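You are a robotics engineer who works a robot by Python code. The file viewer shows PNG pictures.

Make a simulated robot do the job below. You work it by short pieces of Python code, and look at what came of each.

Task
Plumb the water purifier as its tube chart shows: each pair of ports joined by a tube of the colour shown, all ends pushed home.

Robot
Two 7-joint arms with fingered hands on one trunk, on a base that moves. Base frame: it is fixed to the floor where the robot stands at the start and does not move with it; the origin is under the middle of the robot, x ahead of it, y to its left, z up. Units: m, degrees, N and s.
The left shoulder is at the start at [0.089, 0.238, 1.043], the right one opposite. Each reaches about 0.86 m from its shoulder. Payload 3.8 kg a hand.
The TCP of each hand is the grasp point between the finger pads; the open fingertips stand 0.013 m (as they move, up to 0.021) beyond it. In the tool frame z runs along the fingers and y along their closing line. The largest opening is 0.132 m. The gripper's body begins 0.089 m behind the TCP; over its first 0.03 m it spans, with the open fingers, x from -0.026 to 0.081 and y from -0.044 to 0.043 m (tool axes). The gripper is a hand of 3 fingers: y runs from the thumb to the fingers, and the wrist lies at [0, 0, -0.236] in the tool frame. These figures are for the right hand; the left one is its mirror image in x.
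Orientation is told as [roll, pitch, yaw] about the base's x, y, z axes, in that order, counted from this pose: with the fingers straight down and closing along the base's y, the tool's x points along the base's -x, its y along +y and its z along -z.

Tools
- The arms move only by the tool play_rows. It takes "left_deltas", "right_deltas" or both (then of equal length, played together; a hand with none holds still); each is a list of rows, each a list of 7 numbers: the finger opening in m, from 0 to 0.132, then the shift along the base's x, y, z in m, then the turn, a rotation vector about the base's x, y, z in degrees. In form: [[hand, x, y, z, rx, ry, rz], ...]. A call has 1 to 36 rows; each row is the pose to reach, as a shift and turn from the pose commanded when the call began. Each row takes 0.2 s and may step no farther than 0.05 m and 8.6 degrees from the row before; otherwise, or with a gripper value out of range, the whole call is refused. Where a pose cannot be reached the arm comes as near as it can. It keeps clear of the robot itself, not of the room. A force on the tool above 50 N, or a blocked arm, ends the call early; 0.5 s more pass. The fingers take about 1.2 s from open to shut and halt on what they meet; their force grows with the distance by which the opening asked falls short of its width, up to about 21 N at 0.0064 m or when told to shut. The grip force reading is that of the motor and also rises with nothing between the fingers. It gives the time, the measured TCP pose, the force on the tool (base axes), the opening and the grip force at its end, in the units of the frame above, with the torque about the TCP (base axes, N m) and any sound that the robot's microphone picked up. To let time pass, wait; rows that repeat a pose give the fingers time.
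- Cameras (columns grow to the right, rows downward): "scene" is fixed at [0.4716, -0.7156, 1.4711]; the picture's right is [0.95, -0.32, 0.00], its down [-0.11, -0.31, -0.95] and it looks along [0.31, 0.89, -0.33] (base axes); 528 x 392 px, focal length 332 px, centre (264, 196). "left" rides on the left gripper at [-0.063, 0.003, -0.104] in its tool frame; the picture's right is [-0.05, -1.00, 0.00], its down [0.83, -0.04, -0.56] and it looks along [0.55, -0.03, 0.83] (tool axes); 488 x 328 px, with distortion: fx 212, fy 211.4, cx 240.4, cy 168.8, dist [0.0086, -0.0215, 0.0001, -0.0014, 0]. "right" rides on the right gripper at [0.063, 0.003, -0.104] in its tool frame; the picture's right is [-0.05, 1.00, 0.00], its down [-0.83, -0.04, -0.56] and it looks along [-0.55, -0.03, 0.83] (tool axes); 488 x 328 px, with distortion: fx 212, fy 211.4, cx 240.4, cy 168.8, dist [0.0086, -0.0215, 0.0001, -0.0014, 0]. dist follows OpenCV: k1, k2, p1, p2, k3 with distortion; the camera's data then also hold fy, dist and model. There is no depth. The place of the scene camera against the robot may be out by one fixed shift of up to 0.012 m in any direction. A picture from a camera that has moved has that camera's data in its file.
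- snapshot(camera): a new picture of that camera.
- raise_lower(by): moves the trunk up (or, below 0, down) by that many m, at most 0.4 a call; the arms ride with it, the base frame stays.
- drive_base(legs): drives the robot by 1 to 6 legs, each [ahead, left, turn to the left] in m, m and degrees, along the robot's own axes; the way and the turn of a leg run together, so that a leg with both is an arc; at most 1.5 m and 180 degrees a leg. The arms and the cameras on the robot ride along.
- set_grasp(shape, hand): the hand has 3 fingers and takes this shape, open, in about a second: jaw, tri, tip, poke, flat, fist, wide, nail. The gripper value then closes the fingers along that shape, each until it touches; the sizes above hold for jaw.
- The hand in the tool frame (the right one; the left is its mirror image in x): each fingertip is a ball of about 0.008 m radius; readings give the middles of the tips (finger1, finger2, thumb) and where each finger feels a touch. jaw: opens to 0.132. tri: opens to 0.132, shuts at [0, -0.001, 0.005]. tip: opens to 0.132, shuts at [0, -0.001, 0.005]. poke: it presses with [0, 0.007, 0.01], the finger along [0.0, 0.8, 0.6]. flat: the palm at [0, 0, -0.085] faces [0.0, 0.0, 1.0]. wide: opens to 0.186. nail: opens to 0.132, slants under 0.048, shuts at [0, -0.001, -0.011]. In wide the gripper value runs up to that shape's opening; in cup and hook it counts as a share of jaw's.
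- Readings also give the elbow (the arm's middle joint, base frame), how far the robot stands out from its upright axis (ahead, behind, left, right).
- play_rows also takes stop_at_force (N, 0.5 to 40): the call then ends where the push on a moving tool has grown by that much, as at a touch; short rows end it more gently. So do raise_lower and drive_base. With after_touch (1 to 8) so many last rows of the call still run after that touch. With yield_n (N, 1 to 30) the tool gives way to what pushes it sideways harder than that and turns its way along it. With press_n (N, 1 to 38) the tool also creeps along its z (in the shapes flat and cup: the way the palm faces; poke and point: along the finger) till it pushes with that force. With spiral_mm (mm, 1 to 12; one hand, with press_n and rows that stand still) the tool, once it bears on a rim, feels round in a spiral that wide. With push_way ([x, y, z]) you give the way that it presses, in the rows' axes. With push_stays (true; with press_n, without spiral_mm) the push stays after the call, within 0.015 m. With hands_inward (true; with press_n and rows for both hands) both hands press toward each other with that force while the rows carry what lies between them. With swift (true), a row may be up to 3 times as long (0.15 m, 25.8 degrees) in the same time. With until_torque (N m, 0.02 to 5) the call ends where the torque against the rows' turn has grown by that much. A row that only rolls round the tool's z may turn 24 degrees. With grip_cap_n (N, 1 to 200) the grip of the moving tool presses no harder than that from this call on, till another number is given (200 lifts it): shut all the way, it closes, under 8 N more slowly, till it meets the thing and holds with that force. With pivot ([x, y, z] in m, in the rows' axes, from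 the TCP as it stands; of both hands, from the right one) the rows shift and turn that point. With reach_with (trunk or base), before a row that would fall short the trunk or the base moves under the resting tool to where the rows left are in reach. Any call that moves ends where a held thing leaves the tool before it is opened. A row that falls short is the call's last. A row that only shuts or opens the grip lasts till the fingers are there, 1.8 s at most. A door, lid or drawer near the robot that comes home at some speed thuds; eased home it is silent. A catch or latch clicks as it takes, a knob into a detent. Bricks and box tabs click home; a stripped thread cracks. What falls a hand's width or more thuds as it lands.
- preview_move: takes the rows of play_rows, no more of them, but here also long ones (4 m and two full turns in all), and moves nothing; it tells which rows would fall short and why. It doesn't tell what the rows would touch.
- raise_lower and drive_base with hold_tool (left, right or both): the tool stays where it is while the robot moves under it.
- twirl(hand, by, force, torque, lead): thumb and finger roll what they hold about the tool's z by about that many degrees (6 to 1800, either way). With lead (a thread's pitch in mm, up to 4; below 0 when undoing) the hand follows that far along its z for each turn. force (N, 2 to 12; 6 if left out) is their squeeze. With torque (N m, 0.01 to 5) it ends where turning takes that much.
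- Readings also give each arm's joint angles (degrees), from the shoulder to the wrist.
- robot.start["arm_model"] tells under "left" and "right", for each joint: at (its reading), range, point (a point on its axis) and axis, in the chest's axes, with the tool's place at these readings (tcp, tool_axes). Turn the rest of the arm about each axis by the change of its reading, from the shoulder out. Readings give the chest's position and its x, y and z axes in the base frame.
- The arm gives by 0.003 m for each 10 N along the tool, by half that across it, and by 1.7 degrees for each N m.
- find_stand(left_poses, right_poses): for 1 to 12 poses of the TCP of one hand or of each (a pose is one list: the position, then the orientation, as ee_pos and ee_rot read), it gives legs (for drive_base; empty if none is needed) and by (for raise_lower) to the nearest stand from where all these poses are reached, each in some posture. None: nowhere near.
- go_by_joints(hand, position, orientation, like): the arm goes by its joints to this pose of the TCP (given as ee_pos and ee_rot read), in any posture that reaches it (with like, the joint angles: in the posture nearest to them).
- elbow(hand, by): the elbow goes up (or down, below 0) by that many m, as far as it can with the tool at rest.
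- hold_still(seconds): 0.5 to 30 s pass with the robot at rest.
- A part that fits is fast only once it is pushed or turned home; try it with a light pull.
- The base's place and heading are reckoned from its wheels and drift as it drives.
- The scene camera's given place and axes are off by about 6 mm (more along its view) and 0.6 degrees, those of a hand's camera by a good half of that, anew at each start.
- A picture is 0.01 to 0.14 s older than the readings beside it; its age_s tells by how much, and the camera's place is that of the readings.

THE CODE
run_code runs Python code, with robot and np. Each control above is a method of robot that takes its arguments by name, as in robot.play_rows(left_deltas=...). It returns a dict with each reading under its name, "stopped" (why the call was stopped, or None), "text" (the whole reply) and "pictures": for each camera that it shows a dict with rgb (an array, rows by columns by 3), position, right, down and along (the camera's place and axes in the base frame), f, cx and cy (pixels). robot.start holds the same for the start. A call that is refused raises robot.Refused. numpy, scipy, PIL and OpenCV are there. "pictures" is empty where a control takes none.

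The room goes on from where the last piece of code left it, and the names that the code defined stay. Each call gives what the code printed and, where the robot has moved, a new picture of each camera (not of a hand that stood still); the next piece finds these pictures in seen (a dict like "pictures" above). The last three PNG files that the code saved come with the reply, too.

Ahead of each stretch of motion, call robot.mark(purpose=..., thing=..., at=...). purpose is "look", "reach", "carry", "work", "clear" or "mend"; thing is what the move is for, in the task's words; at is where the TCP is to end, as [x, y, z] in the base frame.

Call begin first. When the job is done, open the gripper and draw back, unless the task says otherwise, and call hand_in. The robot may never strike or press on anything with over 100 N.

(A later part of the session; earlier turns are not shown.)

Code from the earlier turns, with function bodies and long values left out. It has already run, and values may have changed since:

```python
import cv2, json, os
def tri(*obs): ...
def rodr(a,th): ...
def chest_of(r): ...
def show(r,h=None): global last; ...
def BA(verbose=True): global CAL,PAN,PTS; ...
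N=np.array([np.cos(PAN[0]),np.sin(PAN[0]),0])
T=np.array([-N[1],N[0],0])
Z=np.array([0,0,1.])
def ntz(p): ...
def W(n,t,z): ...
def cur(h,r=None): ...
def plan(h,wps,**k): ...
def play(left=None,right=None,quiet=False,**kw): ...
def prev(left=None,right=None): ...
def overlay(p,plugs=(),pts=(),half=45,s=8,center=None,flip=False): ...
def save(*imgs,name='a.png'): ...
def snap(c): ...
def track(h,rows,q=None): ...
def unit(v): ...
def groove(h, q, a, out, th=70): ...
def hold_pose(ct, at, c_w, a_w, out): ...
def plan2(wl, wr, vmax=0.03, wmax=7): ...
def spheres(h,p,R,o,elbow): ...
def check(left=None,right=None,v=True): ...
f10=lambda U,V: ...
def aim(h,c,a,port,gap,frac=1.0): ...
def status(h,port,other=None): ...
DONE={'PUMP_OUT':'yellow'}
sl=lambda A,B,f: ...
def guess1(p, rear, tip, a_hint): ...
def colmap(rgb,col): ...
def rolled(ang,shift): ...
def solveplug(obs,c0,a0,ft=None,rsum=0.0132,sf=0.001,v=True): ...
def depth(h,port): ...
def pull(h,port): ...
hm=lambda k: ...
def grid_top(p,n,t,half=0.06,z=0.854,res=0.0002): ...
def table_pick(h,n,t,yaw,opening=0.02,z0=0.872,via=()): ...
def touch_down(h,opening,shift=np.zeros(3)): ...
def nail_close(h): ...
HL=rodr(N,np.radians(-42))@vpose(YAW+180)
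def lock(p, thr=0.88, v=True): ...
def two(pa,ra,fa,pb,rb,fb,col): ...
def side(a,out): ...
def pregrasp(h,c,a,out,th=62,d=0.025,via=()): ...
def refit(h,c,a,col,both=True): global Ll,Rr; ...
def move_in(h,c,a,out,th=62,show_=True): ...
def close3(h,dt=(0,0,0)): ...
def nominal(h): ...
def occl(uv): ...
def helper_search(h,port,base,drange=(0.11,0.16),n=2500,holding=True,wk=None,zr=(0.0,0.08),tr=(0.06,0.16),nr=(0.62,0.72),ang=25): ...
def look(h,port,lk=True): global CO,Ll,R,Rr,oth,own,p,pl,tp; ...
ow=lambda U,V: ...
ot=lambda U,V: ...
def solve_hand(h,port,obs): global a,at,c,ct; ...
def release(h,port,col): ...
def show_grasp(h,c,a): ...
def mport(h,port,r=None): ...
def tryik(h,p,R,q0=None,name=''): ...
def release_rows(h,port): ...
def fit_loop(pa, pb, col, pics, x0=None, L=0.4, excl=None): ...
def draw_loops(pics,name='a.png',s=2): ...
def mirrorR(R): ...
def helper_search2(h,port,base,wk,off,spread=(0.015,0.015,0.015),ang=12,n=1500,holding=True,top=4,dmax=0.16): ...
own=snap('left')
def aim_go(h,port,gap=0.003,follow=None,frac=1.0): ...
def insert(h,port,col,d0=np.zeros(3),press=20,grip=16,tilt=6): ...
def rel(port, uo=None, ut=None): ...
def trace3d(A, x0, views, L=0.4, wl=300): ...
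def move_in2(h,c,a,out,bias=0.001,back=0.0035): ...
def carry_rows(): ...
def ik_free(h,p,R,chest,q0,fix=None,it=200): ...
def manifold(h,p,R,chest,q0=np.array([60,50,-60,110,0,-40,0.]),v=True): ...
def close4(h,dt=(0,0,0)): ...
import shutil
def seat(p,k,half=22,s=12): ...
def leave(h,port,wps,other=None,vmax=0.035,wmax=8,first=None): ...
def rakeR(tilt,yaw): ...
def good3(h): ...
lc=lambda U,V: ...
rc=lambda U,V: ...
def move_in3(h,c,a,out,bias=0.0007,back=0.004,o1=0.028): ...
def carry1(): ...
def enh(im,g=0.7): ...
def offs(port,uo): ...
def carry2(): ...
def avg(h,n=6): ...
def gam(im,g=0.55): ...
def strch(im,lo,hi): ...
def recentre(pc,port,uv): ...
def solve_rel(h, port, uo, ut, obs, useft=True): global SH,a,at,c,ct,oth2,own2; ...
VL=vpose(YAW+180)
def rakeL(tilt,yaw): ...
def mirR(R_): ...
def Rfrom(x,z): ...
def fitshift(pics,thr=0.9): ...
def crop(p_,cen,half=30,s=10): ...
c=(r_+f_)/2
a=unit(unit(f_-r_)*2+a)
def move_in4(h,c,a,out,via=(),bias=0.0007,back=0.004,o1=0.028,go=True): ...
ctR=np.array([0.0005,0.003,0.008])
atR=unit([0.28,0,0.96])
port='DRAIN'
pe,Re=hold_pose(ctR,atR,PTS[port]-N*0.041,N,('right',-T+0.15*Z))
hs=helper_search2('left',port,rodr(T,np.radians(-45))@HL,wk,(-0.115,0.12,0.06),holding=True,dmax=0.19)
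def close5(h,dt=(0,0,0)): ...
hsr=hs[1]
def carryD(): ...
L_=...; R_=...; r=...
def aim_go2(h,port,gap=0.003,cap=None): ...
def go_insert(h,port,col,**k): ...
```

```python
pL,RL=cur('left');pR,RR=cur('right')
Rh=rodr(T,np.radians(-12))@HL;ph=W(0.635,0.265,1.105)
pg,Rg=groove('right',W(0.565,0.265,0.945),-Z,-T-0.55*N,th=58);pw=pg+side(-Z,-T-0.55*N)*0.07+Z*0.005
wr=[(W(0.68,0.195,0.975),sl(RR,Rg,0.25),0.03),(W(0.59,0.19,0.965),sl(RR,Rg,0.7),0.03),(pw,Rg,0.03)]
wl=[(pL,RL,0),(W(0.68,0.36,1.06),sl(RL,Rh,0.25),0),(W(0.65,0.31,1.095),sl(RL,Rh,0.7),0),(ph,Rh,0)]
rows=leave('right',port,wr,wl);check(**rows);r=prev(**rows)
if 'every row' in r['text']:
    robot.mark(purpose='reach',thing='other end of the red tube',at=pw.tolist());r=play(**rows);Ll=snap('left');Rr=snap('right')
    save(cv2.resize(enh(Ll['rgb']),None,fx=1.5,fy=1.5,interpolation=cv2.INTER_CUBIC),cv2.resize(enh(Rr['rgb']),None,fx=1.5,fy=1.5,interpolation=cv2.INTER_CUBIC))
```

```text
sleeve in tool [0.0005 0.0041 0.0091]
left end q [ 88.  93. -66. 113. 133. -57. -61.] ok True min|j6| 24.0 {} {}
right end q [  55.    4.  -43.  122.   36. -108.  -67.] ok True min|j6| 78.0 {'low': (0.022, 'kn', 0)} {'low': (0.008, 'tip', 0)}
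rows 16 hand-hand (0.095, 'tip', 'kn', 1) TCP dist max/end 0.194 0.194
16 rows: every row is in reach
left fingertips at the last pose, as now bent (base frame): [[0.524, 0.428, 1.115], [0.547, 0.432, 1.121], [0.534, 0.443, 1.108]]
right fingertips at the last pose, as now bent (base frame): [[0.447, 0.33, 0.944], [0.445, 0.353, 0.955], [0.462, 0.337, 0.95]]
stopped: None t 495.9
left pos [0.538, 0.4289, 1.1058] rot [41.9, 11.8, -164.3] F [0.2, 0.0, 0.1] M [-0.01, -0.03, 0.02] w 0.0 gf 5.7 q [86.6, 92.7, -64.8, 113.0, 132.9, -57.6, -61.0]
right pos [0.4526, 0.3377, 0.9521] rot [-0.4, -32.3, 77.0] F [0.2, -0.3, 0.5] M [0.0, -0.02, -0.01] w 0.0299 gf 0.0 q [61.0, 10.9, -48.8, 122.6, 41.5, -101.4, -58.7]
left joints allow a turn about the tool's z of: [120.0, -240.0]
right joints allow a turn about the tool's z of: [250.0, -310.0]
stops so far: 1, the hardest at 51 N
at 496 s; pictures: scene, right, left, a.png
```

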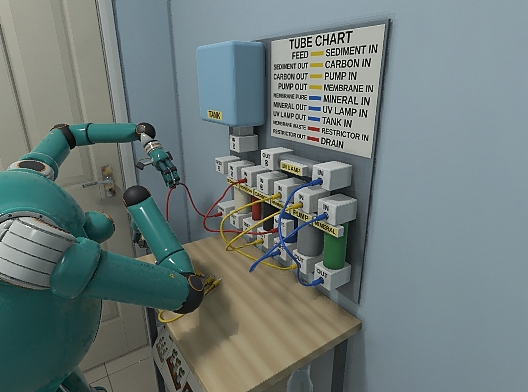

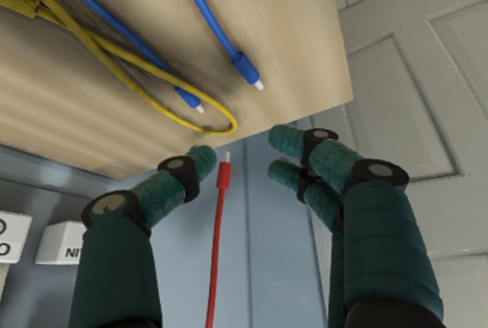

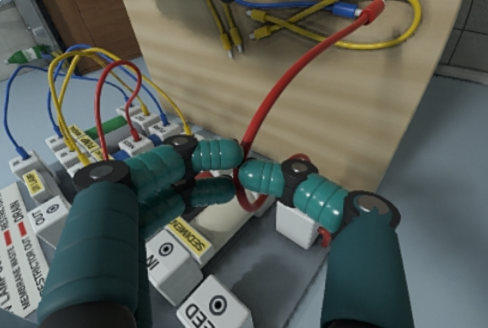

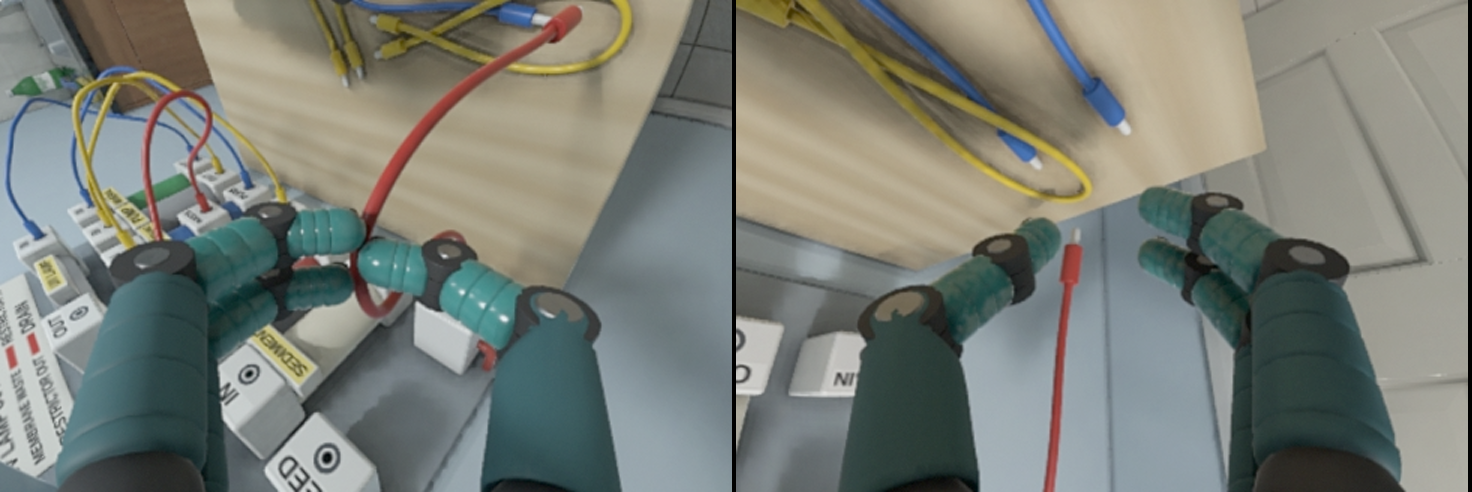

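```python
def two2(pa,ra,fa,pb,rb,fb):
    r_=tri((pa,ra),(pb,rb));f_=tri((pa,fa),(pb,fb));c=(r_[0]+f_[0])/2;a=unit(f_[0]-r_[0])
    c,a=solveplug([(pa,'rear',ra,0.5),(pa,'front',fa,0.7),(pb,'rear',rb,0.5),(pb,'front',fb,0.5)],c,a)
    print('tri err',r_[1],f_[1],'len',np.linalg.norm(f_[0]-r_[0]).round(4),'c',ntz(c),'a',ntz(a));save(overlay(pa,[(c,a)],half=25,s=10),overlay(pb,[(c,a)],half=25,s=10));return c,a
c,a=two2(Ll,(371.5,19),(381,9.5),Rr,(223.3,188.3),(225.3,163.5))
```

```text
res [ 0.6 -0.6 -0.  -0.3 -1.3 -0.2 -0.3  0.7]
tri err [0.0004, 0.0004] [0.0002, 0.0002] len 0.0266 c [0.5896 0.2693 0.9247] a [-0.1399 -0.0447 -0.9892]
crop origin 351 -12 scale 10
crop origin 198 150 scale 10
at 496 s; pictures: a.png
```

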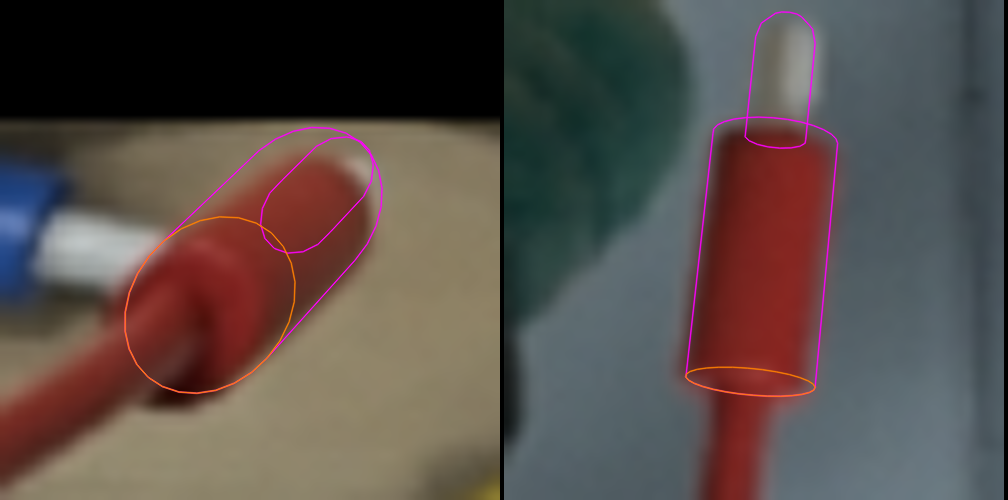

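```python
port='RES_OUT';ch=chest_of(last)
pe,Re=hold_pose(ctR,atR,PTS[port]-N*0.041,N,('right',Z+0.05*T));tryik('right',pe,Re)
wk=spheres('right',pe,Re,0,pe+Re@[0,0,-0.236])
baseV=rodr(T,np.radians(-20))@rodr(N,np.radians(-62))@VL
hs=helper_search2('left',port,baseV,wk,(-0.075,0.16,0.06),holding=False,spread=(0.02,0.02,0.015))
move_in4('right',c,a,-T-0.55*N)
```

```text
right True [ 103.   27. -108.  110.   15.  -94. -146.] margin 21.0 elbow [ 0.56 -0.17  1.2 ] wrist dist 0.403
helper [0.741 0.214 1.045] z [ 0.22 -0.88 -0.42] x [0.91 0.03 0.42] clear 31 view 66 [[236.0, 69.0], [242.0, 87.0], [248.0, 104.0]] [ 70.  73. -60.  93. 146. -44. -96.]
helper [0.743 0.23  1.035] z [ 0.17 -0.91 -0.39] x [0.95 0.04 0.32] clear 27 view 68 [[232.0, 73.0], [237.0, 90.0], [241.0, 108.0]] [ 69.  72. -61.  87. 152. -50. -98.]
helper [0.745 0.219 1.042] z [ 0.21 -0.83 -0.52] x [0.95 0.05 0.3 ] clear 28 view 67 [[219.0, 71.0], [224.0, 89.0], [228.0, 107.0]] [ 76.  73. -64.  92. 141. -47. -84.]
helper [0.728 0.22  1.044] z [ 0.24 -0.88 -0.42] x [0.93 0.1  0.35] clear 26 view 63 [[237.0, 75.0], [241.0, 92.0], [245.0, 109.0]] [ 69.  77. -61.  98. 148. -41. -92.]
right end q [ 69.   3. -46.  94.  48. -94. -68.] ok True min|j6| 94.0 {} {}
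rows 7 hand-hand (0.036, 'kn', 'body', 6) TCP dist max/end 0.193 0.179
7 rows: every row is in reach
right fingertips at the last pose, as now bent (base frame): [[0.471, 0.414, 0.926], [0.476, 0.435, 0.936], [0.519, 0.414, 0.927]]
stopped: None t 498.7
right pos [0.4951, 0.4179, 0.9338] rot [7.0, -25.6, 74.1] F [0.5, 1.0, -0.2] M [-0.01, -0.01, 0.03] w 0.0201 gf 0.0 q [69.3, 2.9, -45.6, 93.4, 49.2, -93.1, -68.6]
right joints allow a turn about the tool's z of: [120.0, -120.0]
stops so far: 1, the hardest at 51 N
plug in tool [0.0061 0.0006 0.0184] [0.5738 0.058  0.8169] axis at tips [-0.0036 -0.0004] s -0.017 0.149
crop origin 200 105 scale 6
crop origin 354 -16 scale 10
at 499 s; pictures: scene, right, a.png
```

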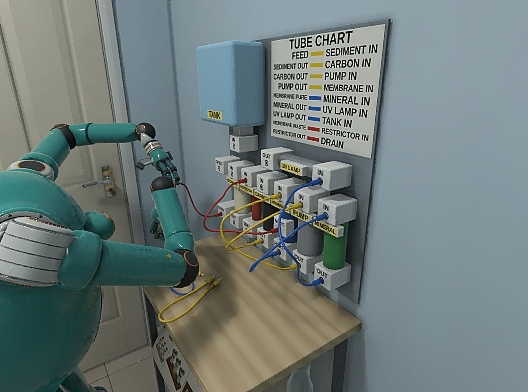

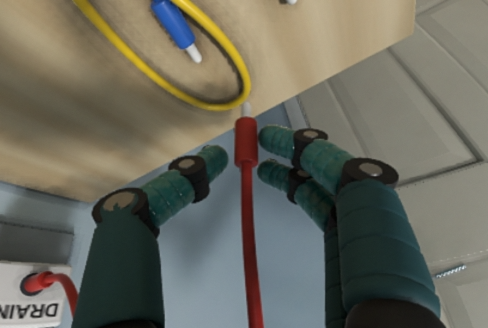

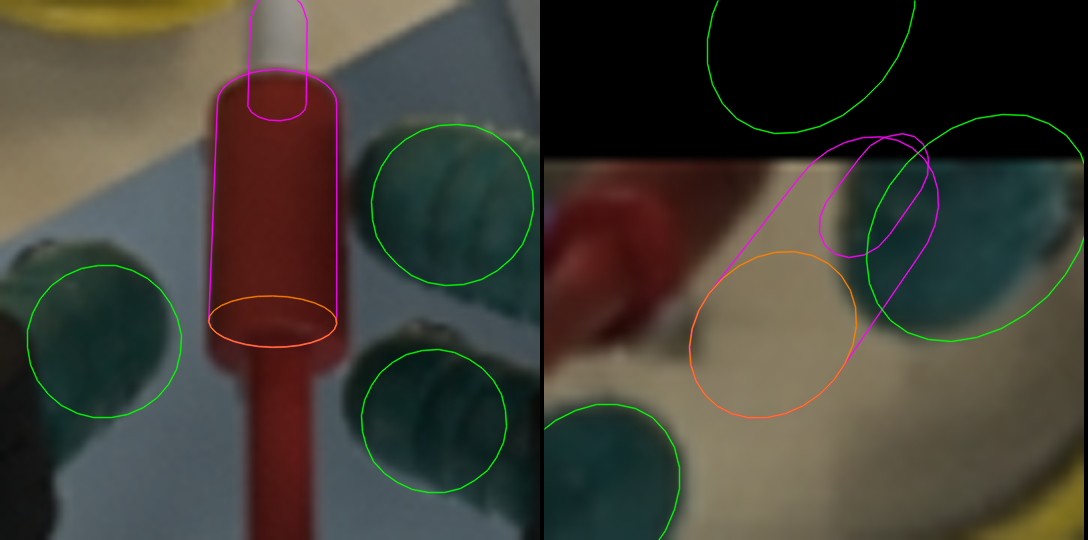

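```python
ims=[]
for i in range(3):
    Rr=snap('right');Ll=snap('left');ims.append(np.vstack([overlay(Rr,[],[],half=45,s=4,center=(245,145)),overlay(Ll,[],[],half=45,s=4,center=(365,25))]))
save(*ims)
```

```text
crop origin 200 100 scale 4
crop origin 320 -20 scale 4
crop origin 200 100 scale 4
crop origin 320 -20 scale 4
crop origin 200 100 scale 4
crop origin 320 -20 scale 4
at 499 s; pictures: a.png
```

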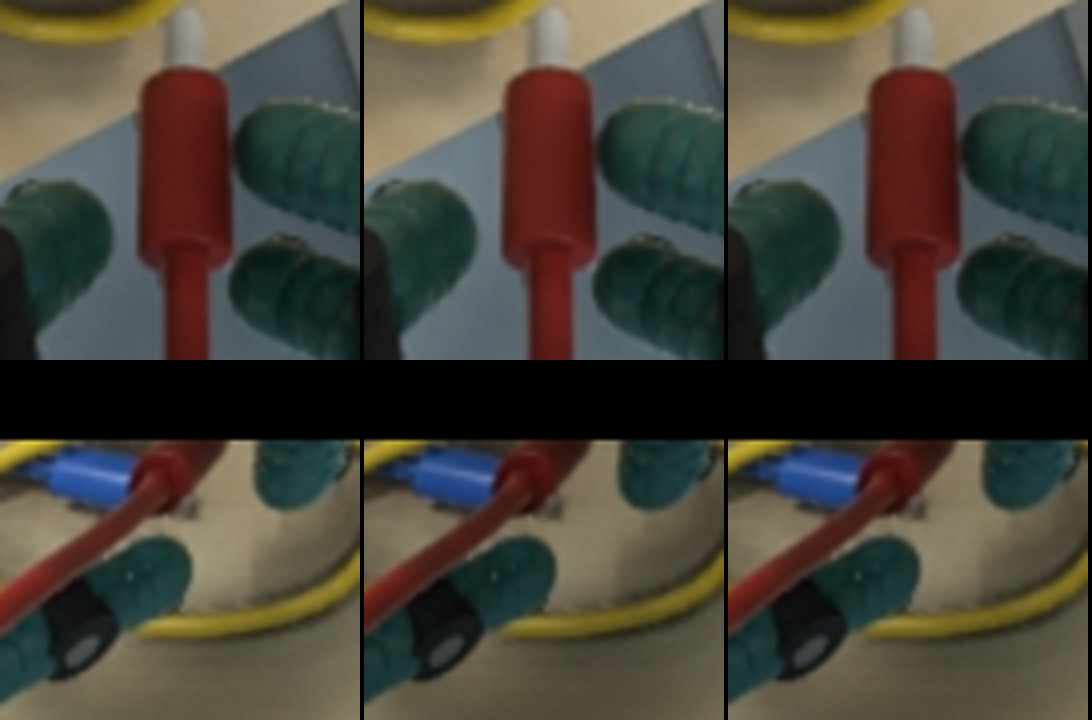

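```python
def intool(h,c,a):
    p,R=cur(h);ctt,att=R.T@(c-p),R.T@a;k=(0.0045-ctt[2])/att[2];print('plug in tool',ctt,att,'axis at tips',(ctt+att*k)[:2],'s',round(k,4));return ctt,att
c,a=solveplug([(Rr,'rear',(246.3,163),0.4),(Rr,'front',(246,120),0.7),(Rr,'ball',(246.3,106.5),0.5),(Ll,'rear',(360.3,10),0.6),(Ll,'axis',(371,0),1.0)],c,a)
print(ntz(c),ntz(a));intool('right',c,a);save(overlay(Rr,[(c,a)],half=45,s=6,center=(245,145)),overlay(Ll,[(c,a)],half=27,s=10,center=(365,10)))
```

```text
res [ 0.9 -1.   0.4  2.  -0.3 -0.7 -0.6  2.   0.7]
[0.5839 0.2585 0.9256] [-0.1941 -0.0588 -0.9792]
plug in tool [0.0129 0.0009 0.003 ] [0.5603 0.0335 0.8276] axis at tips [0.0139 0.0009] s 0.0018
crop origin 200 100 scale 6
crop origin 338 -17 scale 10
at 499 s; pictures: a.png
```

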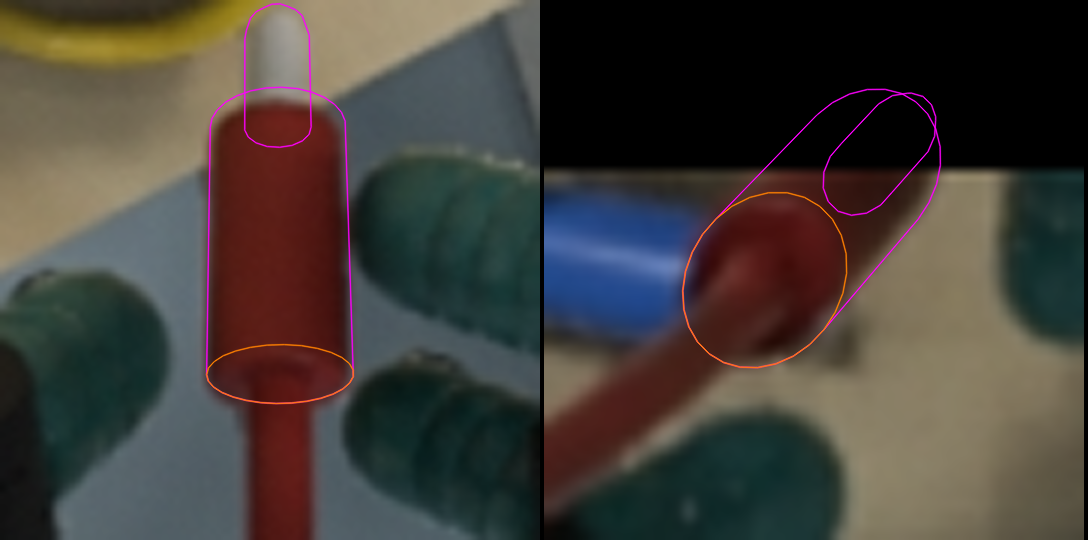

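```python
p,R=cur('right');d=R@np.array([0.0117,0.0,-0.0048])
r=play(right=[[0.019,*(d*0.5),0,0,0],[0.018,*d,0,0,0]]);show_grasp('right',c,a)
hsr=hs[2]
def carryE():
    pL,RL=cur('left');pR,RR=cur('right')
    wr=[(pR,RR,0),(pR+W(0.0,-0.02,0.01),sl(RR,Re,0.06),0),(W(0.61,0.15,0.96),sl(RR,Re,0.45),0),(W(0.665,0.085,0.972),sl(RR,Re,0.85),0),(pe-N*0.04,Re,0),(pe,Re,0)]
    wl=[(pL-RL[:,2]*0.004,RL,0.032),(pL-RL[:,2]*0.035,RL,0.032),(W(0.66,0.30,1.12),sl(RL,hsr[1],0.3),0.02),(W(0.70,0.28,1.08),sl(RL,hsr[1],0.7),0.0),(hsr[0]+W(-0.01,0.025,0.01),hsr[1],0.0),(hsr[0],hsr[1],0.0)]
    L_,R_=plan2(wl,wr,vmax=0.035,wmax=8)
    L_=[[0.03,0,0,0,0,0,0]]+[[max(r[0],0.03) if i<2 else r[0]]+r[1:] for i,r in enumerate(L_)];R_=[[0,0,0,0,0,0,0]]+[[0]+r[1:] for r in R_]
    return L_,R_
L_,R_=carryE();check(L_,R_);r=prev(L_,R_);print([t[2].round(2).tolist() for t in track('right',R_)][::3])
```

```text
stopped: None t 499.6
right pos [0.4932, 0.4057, 0.9317] rot [7.0, -25.6, 74.1] F [0.3, -0.5, 0.9] M [-0.02, -0.02, 0.02] w 0.0174 gf 0.0 q [67.9, 4.4, -45.7, 96.7, 49.3, -94.1, -67.8]
right joints allow a turn about the tool's z of: [120.0, -120.0]
stops so far: 1, the hardest at 51 N
plug in tool [-0.0002  0.0025  0.0057] [0.5722 0.0238 0.8197] axis at tips [-0.001   0.0025] s -0.0014 0.279
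crop origin 200 105 scale 6
crop origin 338 -22 scale 10
left end q [ 77.  74. -66.  92. 142. -47. -85.] ok True min|j6| 47.0 {} {}
right end q [ 107.   26. -111.  110.   18.  -92. -142.] ok True min|j6| 92.0 {} {}
rows 22 hand-hand (0.042, 'kn', 'body', 0) TCP dist max/end 0.224 0.165
22 rows: every row is in reach
left fingertips at the last pose, as now bent (base frame): [[0.641, 0.415, 1.048], [0.663, 0.421, 1.058], [0.653, 0.429, 1.04]]
right fingertips at the last pose, as now bent (base frame): [[0.716, 0.259, 0.983], [0.71, 0.257, 0.96], [0.702, 0.291, 0.97]]
[[0.5, -0.11, 1.01], [0.52, -0.11, 1.04], [0.54, -0.11, 1.08], [0.55, -0.11, 1.12], [0.55, -0.12, 1.15], [0.56, -0.13, 1.18], [0.56, -0.15, 1.21], [0.56, -0.16, 1.22]]
at 500 s; pictures: scene, right, a.png
```

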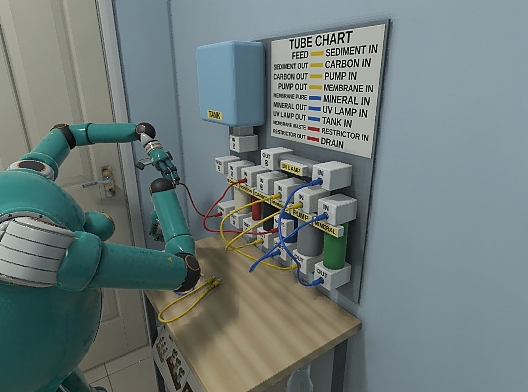

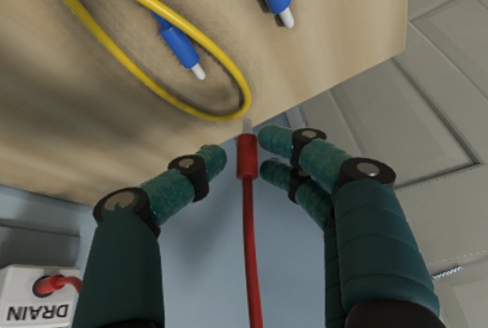

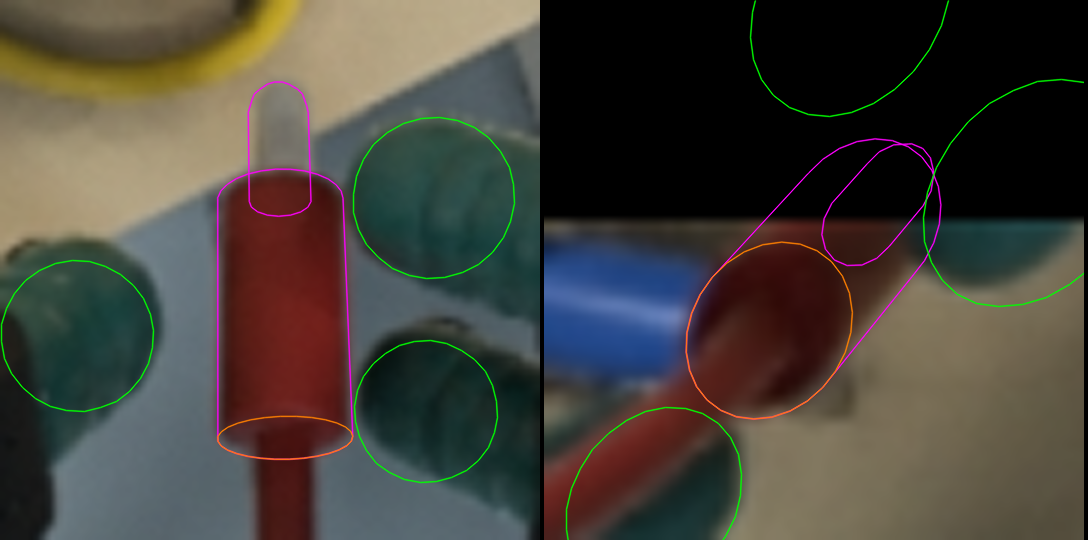

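```python
close5('right',(-0.001,0.001,-0.0015))
if good3('right'):
    L_,R_=carryE();r=prev(L_,R_)
    if 'every row' in r['text']:
        robot.mark(purpose='carry',thing='red tube to RESTRICTOR OUT',at=pe.tolist());r=play(L_,R_);print(r['right_fingertips']);ct,at=ctR,atR;shutil.copy('a.png','b.png');look('right',port)
```

```text
stopped: None t 501.4
right pos [0.4926, 0.4058, 0.9351] rot [7.0, -25.6, 74.1] F [0.2, 0.2, 0.2] M [0.0, 0.01, -0.01] w 0.0081 gf 7.7 q [68.1, 4.3, -45.5, 96.8, 49.5, -94.4, -67.6]
left_mean force: [-0.03, 0.25, -0.15]
right_mean force: [-0.21, -0.26, 0.07]
right_touch: [[0.0073, 0.0072, 0.0129], [-0.0084, 0.0064, 0.0026], [-0.0014, -0.0039, 0.003]]
right joints allow a turn about the tool's z of: [120.0, -120.0]
stops so far: 1, the hardest at 51 N
[[0.0127, 0.0097, 0.0041], [-0.012, 0.0105, 0.0055], [-0.0002, -0.0103, 0.0037]]
crop origin 201 111 scale 7
grasp ok True
22 rows: every row is in reach
left fingertips at the last pose, as now bent (base frame): [[0.641, 0.415, 1.048], [0.663, 0.421, 1.058], [0.653, 0.429, 1.04]]
right fingertips at the last pose, as now bent (base frame): [[0.712, 0.267, 0.981], [0.708, 0.262, 0.958], [0.703, 0.284, 0.969]]
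stopped: None t 507.1
left pos [0.6574, 0.415, 1.0424] rot [57.5, 17.8, -161.4] F [0.1, -0.3, -0.1] M [-0.01, 0.01, 0.02] w 0.0 gf 6.2 q [76.6, 73.2, -66.1, 91.3, 142.5, -46.4, -85.6]
right pos [0.7042, 0.2729, 0.9714] rot [10.5, 73.7, -154.0] F [-0.8, 0.5, -0.6] M [0.0, -0.02, -0.02] w 0.0061 gf 10.2 q [117.6, 19.7, -123.2, 109.3, 25.6, -87.0, -129.2]
right_touch: [[0.0068, 0.0041, 0.0106], [-0.0083, 0.0059, 0.004], [-0.0019, -0.0042, 0.0025]]
left joints allow a turn about the tool's z of: [100.0, -270.0]
right joints allow a turn about the tool's z of: [360.0, -70.0]
stops so far: 1, the hardest at 51 N
[[0.0115, 0.0059, 0.0029], [-0.0114, 0.0097, 0.0047], [0.0004, -0.0103, 0.0027]]
ring seen off by [3.9 0.8]
lock 4 [-0.1 -0.6 -0.2  0.1 -0.1  0.4]
pred tip [-0.0139 -0.0045 -0.0006] [1.     0.0012 0.0038] F [-0.6  0.7 -0.6]
crop origin 205 110 scale 8
crop origin 192 57 scale 10
at 507 s; pictures: scene, right, left, b.png, a.png
```

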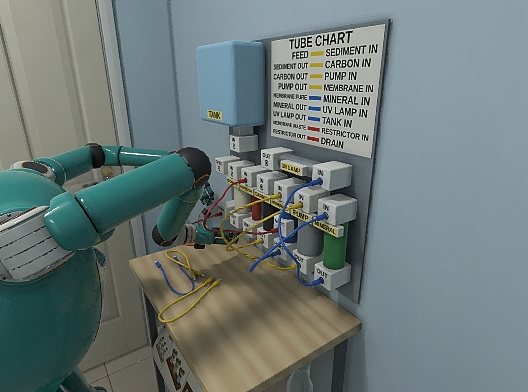

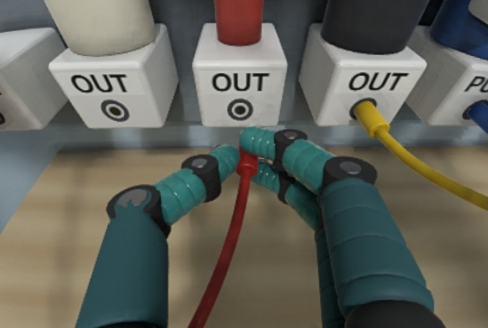

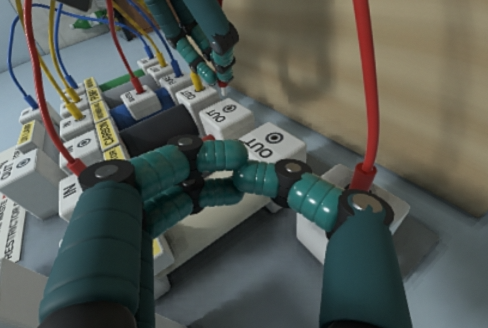

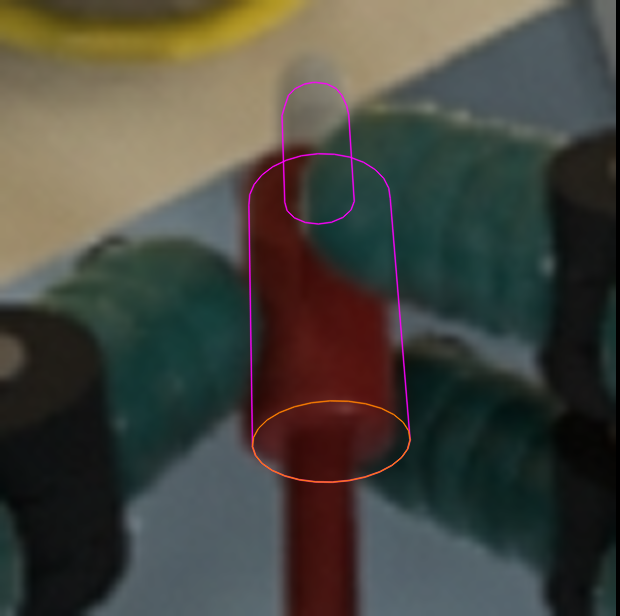

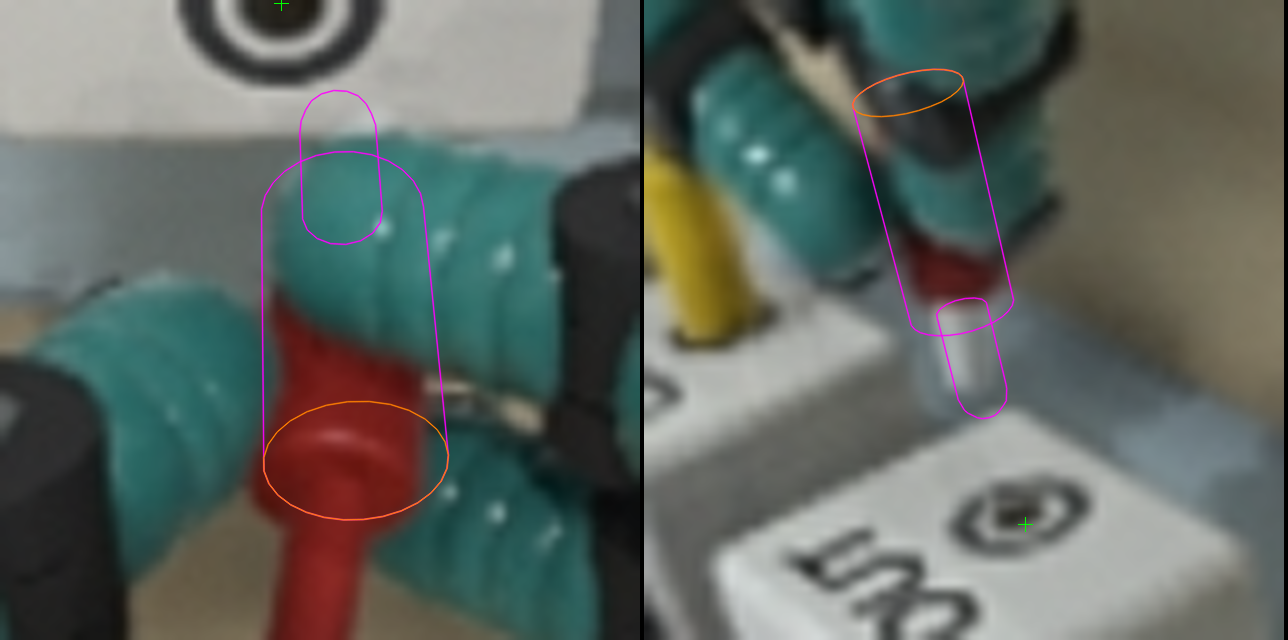

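```python
solve_rel('right',port,ow(281,5),ot(1020,514),[('o','rear',ow(335,482),0.6),('o','axis',ow(350,330),1.0),('t','front',ot(952,288),0.6),('t','ball',ot(963,368),0.5)]);shutil.copy('a.png','b.png')
save(strch(overlay(own,[],[],half=40,s=8,center=(245,150)),110,210),name='c.png')
if np.degrees(np.arccos(a@N))<12: aim_go2('right',port,gap=0.004)
```

```text
res [-0.  -0.1  0.2 -0.3 -0.1  0.2 -0.  -0.1 -0.7 -0.3]
shift [ 0.     -0.0001  0.0001] in hand [-0.0004  0.0029  0.0074] [0.3028 0.1055 0.9472] dir [ 0.9941 -0.1029  0.0347] tip [-0.0148 -0.0072 -0.0004]
crop origin 205 110 scale 8
crop origin 192 57 scale 10
crop origin 205 110 scale 8
right end q [ 119.   23. -125.  111.   21.  -79. -131.] ok True min|j6| 79.0 {'low': (0.034, 'kn', 2)} {}
rows 3 hand-hand (0.091, 'tip', 'kn', 2) TCP dist max/end 0.165 0.162
stopped: None t 510.1
right pos [0.7119, 0.2785, 0.9713] rot [9.6, 71.5, -149.1] F [0.1, 0.3, -0.4] M [0.03, 0.01, 0.01] w 0.0061 gf 10.0 q [118.9, 23.2, -124.7, 110.6, 21.2, -79.2, -130.7]
right_touch: [[0.0065, 0.0055, 0.0092], [-0.0086, 0.0072, 0.0035], [-0.0013, -0.0037, 0.0028]]
right joints allow a turn about the tool's z of: [340.0, -70.0]
stops so far: 1, the hardest at 51 N
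[[0.012, 0.006, 0.0036], [-0.0114, 0.0097, 0.0047], [0.0004, -0.0103, 0.0027]]
lock 4 [-0.1 -0.5 -0.2  0.1 -0.   0.4]
pred tip [-0.0056 -0.0005 -0.0018] [ 1.     -0.0025 -0.0036] F [ 0.2  0.3 -0.4]
crop origin 205 110 scale 8
crop origin 196 64 scale 10
at 510 s; pictures: scene, right, b.png, c.png, a.png
```

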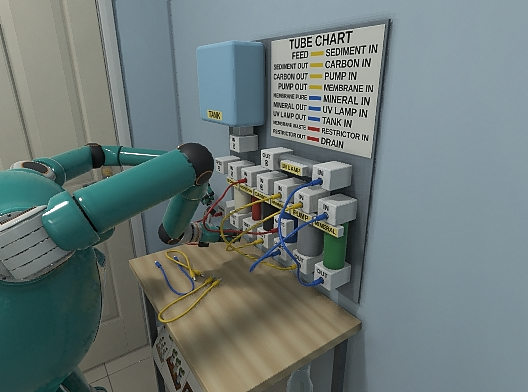

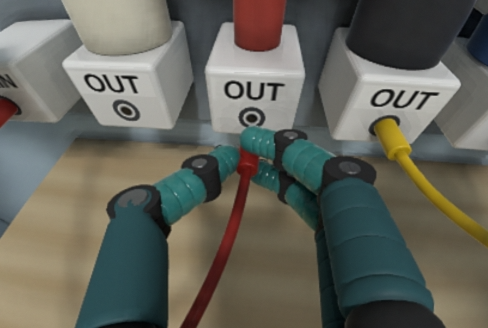

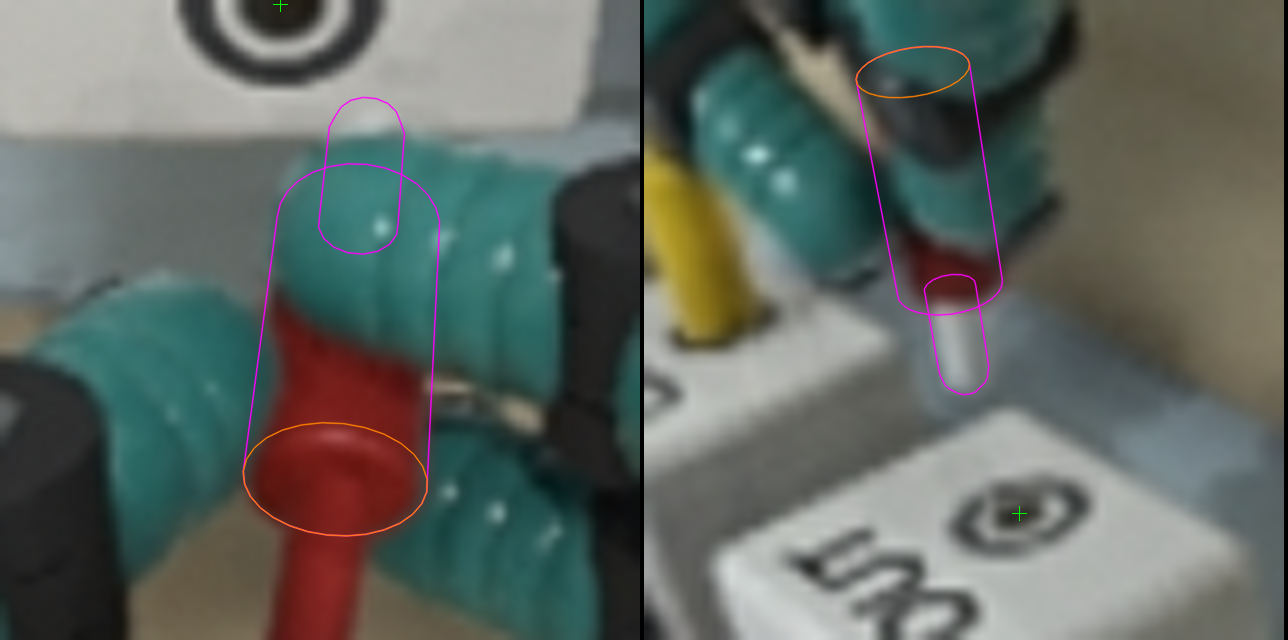

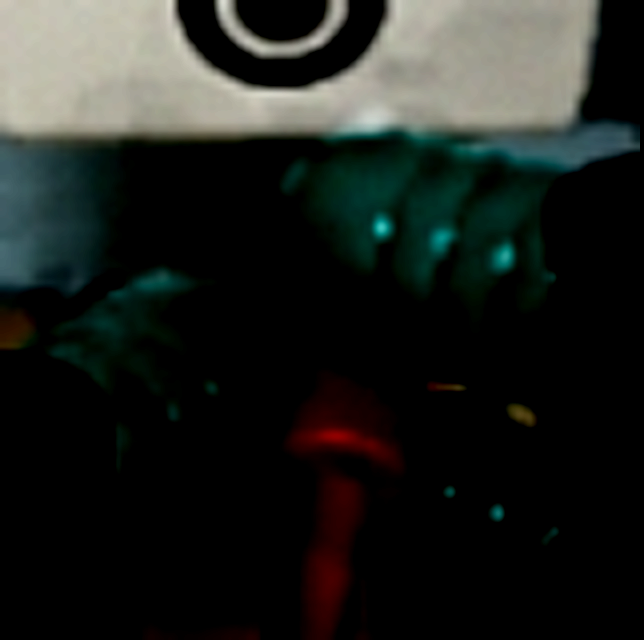

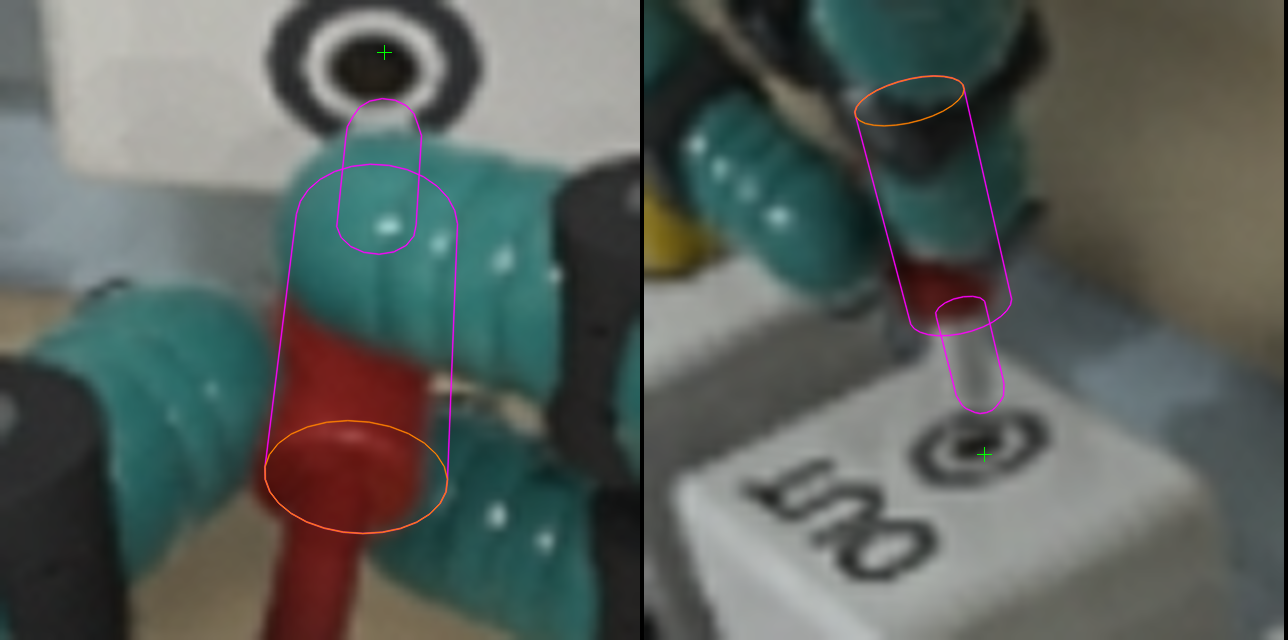

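```python
solve_rel('right',port,ow(374,65),ot(979,447),[('o','rear',ow(338,482),0.6),('o','ball',ow(372,142),0.5),('t','front',ot(943,305),0.6),('t','ball',ot(963,380),0.6)]);shutil.copy('a.png','b.png')
go_insert('right',port,'red',press=20,grip=16,tilt=4)
```

```text
res [ 0.2  0.   0.1 -0.3  0.2 -0.5  0.3 -0.  -0.3  0.2 -1. ]
shift [ 0.0007 -0.0008  0.0008] in hand [0.0001 0.0017 0.0061] [0.2886 0.1117 0.9509] dir [ 0.9998 -0.0095 -0.0179] tip [-0.0061 -0.0004 -0.0006]
crop origin 205 110 scale 8
crop origin 196 64 scale 10
d0 [-0.      0.0004  0.0006]
stopped: stopped in row 6 (right hand): the force on the tool changed by as much as was asked; the commanded pose now lies on the row's line, as far along as the tool got t 512.1
right pos [0.7231, 0.2829, 0.9739] rot [9.7, 71.6, -149.0] F [1.6, 0.9, -0.2] M [0.02, -0.11, -0.02] w 0.0062 gf 10.5 q [118.8, 23.4, -124.9, 108.3, 21.0, -77.1, -131.4]
right_touch: [[0.0071, 0.0051, 0.0107], [-0.0076, 0.0069, 0.0037], [-0.0012, -0.0026, 0.0029]]
right joints allow a turn about the tool's z of: [340.0, -70.0]
stops so far: 1, the hardest at 51 N
stopped in row 6 (right hand): the force on the tool changed by as much as was asked; the commanded pose now lies on the row's line, as far along as the tool got
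depth [0.0053 0.0016 0.0012] [[0.012, 0.006, 0.0036], [-0.0122, 0.0103, 0.0052], [0.0004, -0.0103, 0.0027]]
F [ 1.8  0.4 -0.2] Mport [-0.013 -0.112 -0.039]
stopped: None t 514.4
right pos [0.7323, 0.2875, 0.9718] rot [12.5, 74.6, -146.9] F [-15.8, -3.7, 1.7] M [-0.05, 0.03, -0.07] w 0.0049 gf 15.7 q [117.0, 21.5, -125.8, 104.9, 18.9, -78.7, -130.6]
left_mean force: [-0.04, 0.25, 0.14]
right_mean force: [-13.37, -3.29, 1.39]
right_touch: [[0.0059, 0.0042, 0.0047], [-0.008, 0.0085, 0.005], [-0.0007, -0.0013, 0.002]]
right joints allow a turn about the tool's z of: [350.0, -60.0]
heard: snap
stops so far: 1, the hardest at 51 N
depth [0.0154 0.0032 0.0009] [[0.0117, 0.0019, 0.0031], [-0.0122, 0.0103, 0.0052], [0.0004, -0.0071, 0.002]]
F [-16.2   0.8   1.7] Mport [-0.032  0.058 -0.006]
stopped: None t 515.6
right pos [0.7314, 0.2865, 0.9721] rot [12.7, 75.0, -146.9] F [2.6, 1.9, -0.6] M [0.03, -0.01, 0.05] w 0.004 gf 12.3 q [117.2, 21.6, -125.8, 106.1, 18.8, -80.2, -130.2]
left_mean force: [-0.21, -0.14, -0.28]
right_mean force: [0.18, 2.09, 0.19]
right_touch: [[0.005, 0.0046, 0.0042], [-0.0075, 0.0081, 0.004], [-0.0011, -0.0018, 0.0026]]
right joints allow a turn about the tool's z of: [350.0, -60.0]
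stops so far: 1, the hardest at 51 N
pulled: depth [0.0143 0.0023 0.0015] F [ 3.   1.1 -0.6]
True
lock 3 [-0.1 -0.7 -0.1  0.4  0.   0. ]
pred tip [0.0143 0.0023 0.0015] [ 0.9987 -0.0229  0.045 ] F [ 3.   1.1 -0.6]
crop origin 205 110 scale 8
crop origin 198 79 scale 10
at 516 s; pictures: scene, right, b.png, a.png
```

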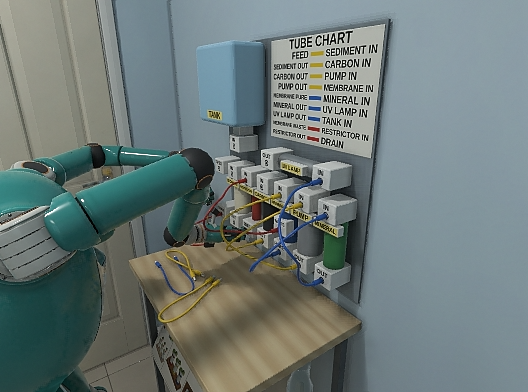

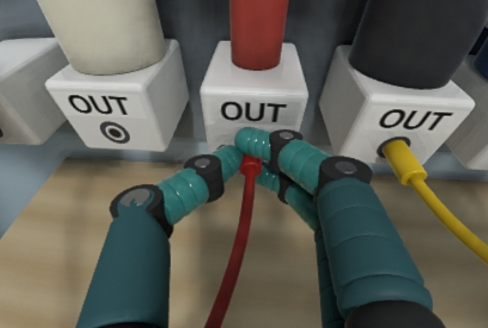

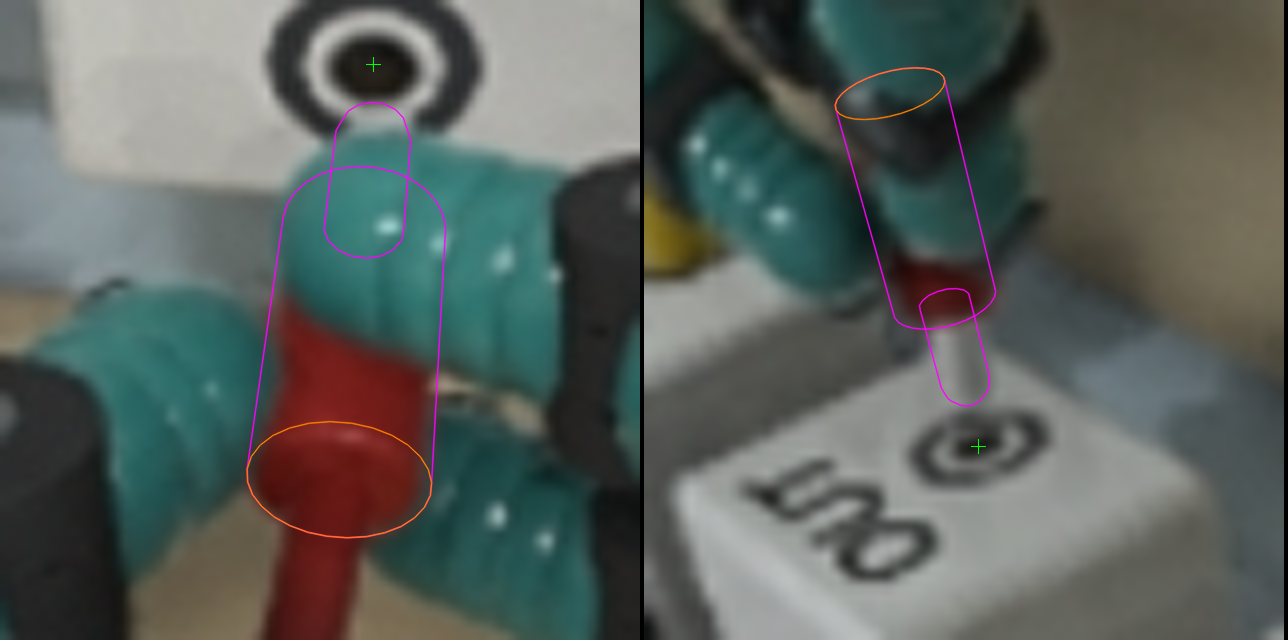

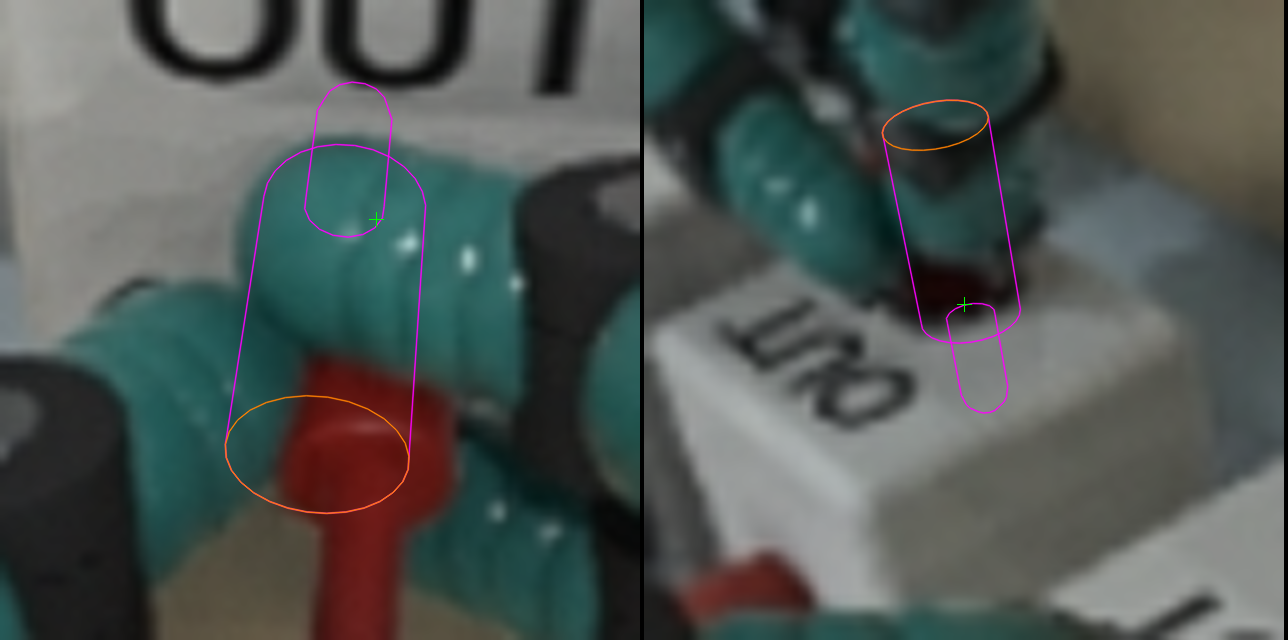

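```python
pL,RL=cur('left');pR,RR=cur('right');THING='yellow tube'
Rp=rakeL(0,0);P1=W(0.60,0.285,0.92)
Rw=groove('right',W(0.53,0.25,0.99),-Z,-T+0.35*N,th=58)[1];pw=W(0.53,0.07,1.02)
wr=[(W(0.68,0.085,0.995),RR,0.03),(W(0.60,0.10,1.0),sl(RR,Rw,0.35),0.03),(W(0.55,0.09,1.01),sl(RR,Rw,0.8),0.03),(pw,Rw,0.03)]
wl=[(pL+W(-0.01,0.01,0.005),RL,0),(W(0.68,0.28,1.04),sl(RL,Rp,0.3),0.01),(W(0.62,0.30,1.0),sl(RL,Rp,0.7),0.018),(W(0.60,0.29,0.96),sl(RL,Rp,0.95),0.018),(P1,Rp,0.018)]
rows=leave('right',port,wr,wl);check(**rows);r=prev(**rows);print([t[2].round(2).tolist() for t in track('right',rows['right'])][::3])
if 'every row' in r['text']:
    robot.mark(purpose='reach',thing='yellow tube',at=(P1-Z*0.07).tolist());r=play(**rows);Ll=snap('left');Rr=snap('right')
    save(grid_top(Ll,0.60,0.27),grid_top(Rr,0.60,0.27))
```

```text
sleeve in tool [-0.0004  0.0046  0.0057]
left end q [ 96.  71. -90. 119.  93. -73. -23.] ok True min|j6| 47.0 {} {}
right end q [  90.   57.  -66.  121.  110.  -64. -120.] ok True min|j6| 64.0 {'low': (0.015, 'kn', 0)} {'low': (0.004, 'tip', 0)}
rows 22 hand-hand (0.086, 'tip', 'kn', 1) TCP dist max/end 0.247 0.247
22 rows: every row is in reach
left fingertips at the last pose, as now bent (base frame): [[0.487, 0.43, 0.932], [0.511, 0.437, 0.933], [0.496, 0.443, 0.934]]
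right fingertips at the last pose, as now bent (base frame): [[0.49, 0.201, 1.012], [0.472, 0.215, 1.023], [0.494, 0.216, 1.018]]
[[0.55, -0.12, 1.27], [0.54, -0.12, 1.29], [0.54, -0.11, 1.29], [0.54, -0.14, 1.3], [0.54, -0.18, 1.29], [0.54, -0.24, 1.27], [0.53, -0.29, 1.24], [0.51, -0.34, 1.21]]
stopped: None t 520.5
left pos [0.4987, 0.438, 0.9198] rot [-0.1, 0.3, -164.1] F [0.0, 0.9, -0.8] M [0.01, 0.0, -0.03] w 0.017 gf 0.0 q [95.1, 71.2, -89.1, 119.2, 92.6, -73.2, -22.8]
right pos [0.4884, 0.2094, 1.0204] rot [-0.1, -31.5, 125.3] F [-0.6, 0.7, 0.3] M [-0.02, -0.02, -0.02] w 0.0316 gf 0.1 q [89.4, 57.1, -64.9, 121.5, 109.3, -64.8, -118.5]
left joints allow a turn about the tool's z of: [150.0, -190.0]
right joints allow a turn about the tool's z of: [330.0, -50.0]
stops so far: 1, the hardest at 51 N
at 520 s; pictures: scene, right, left, a.png
```

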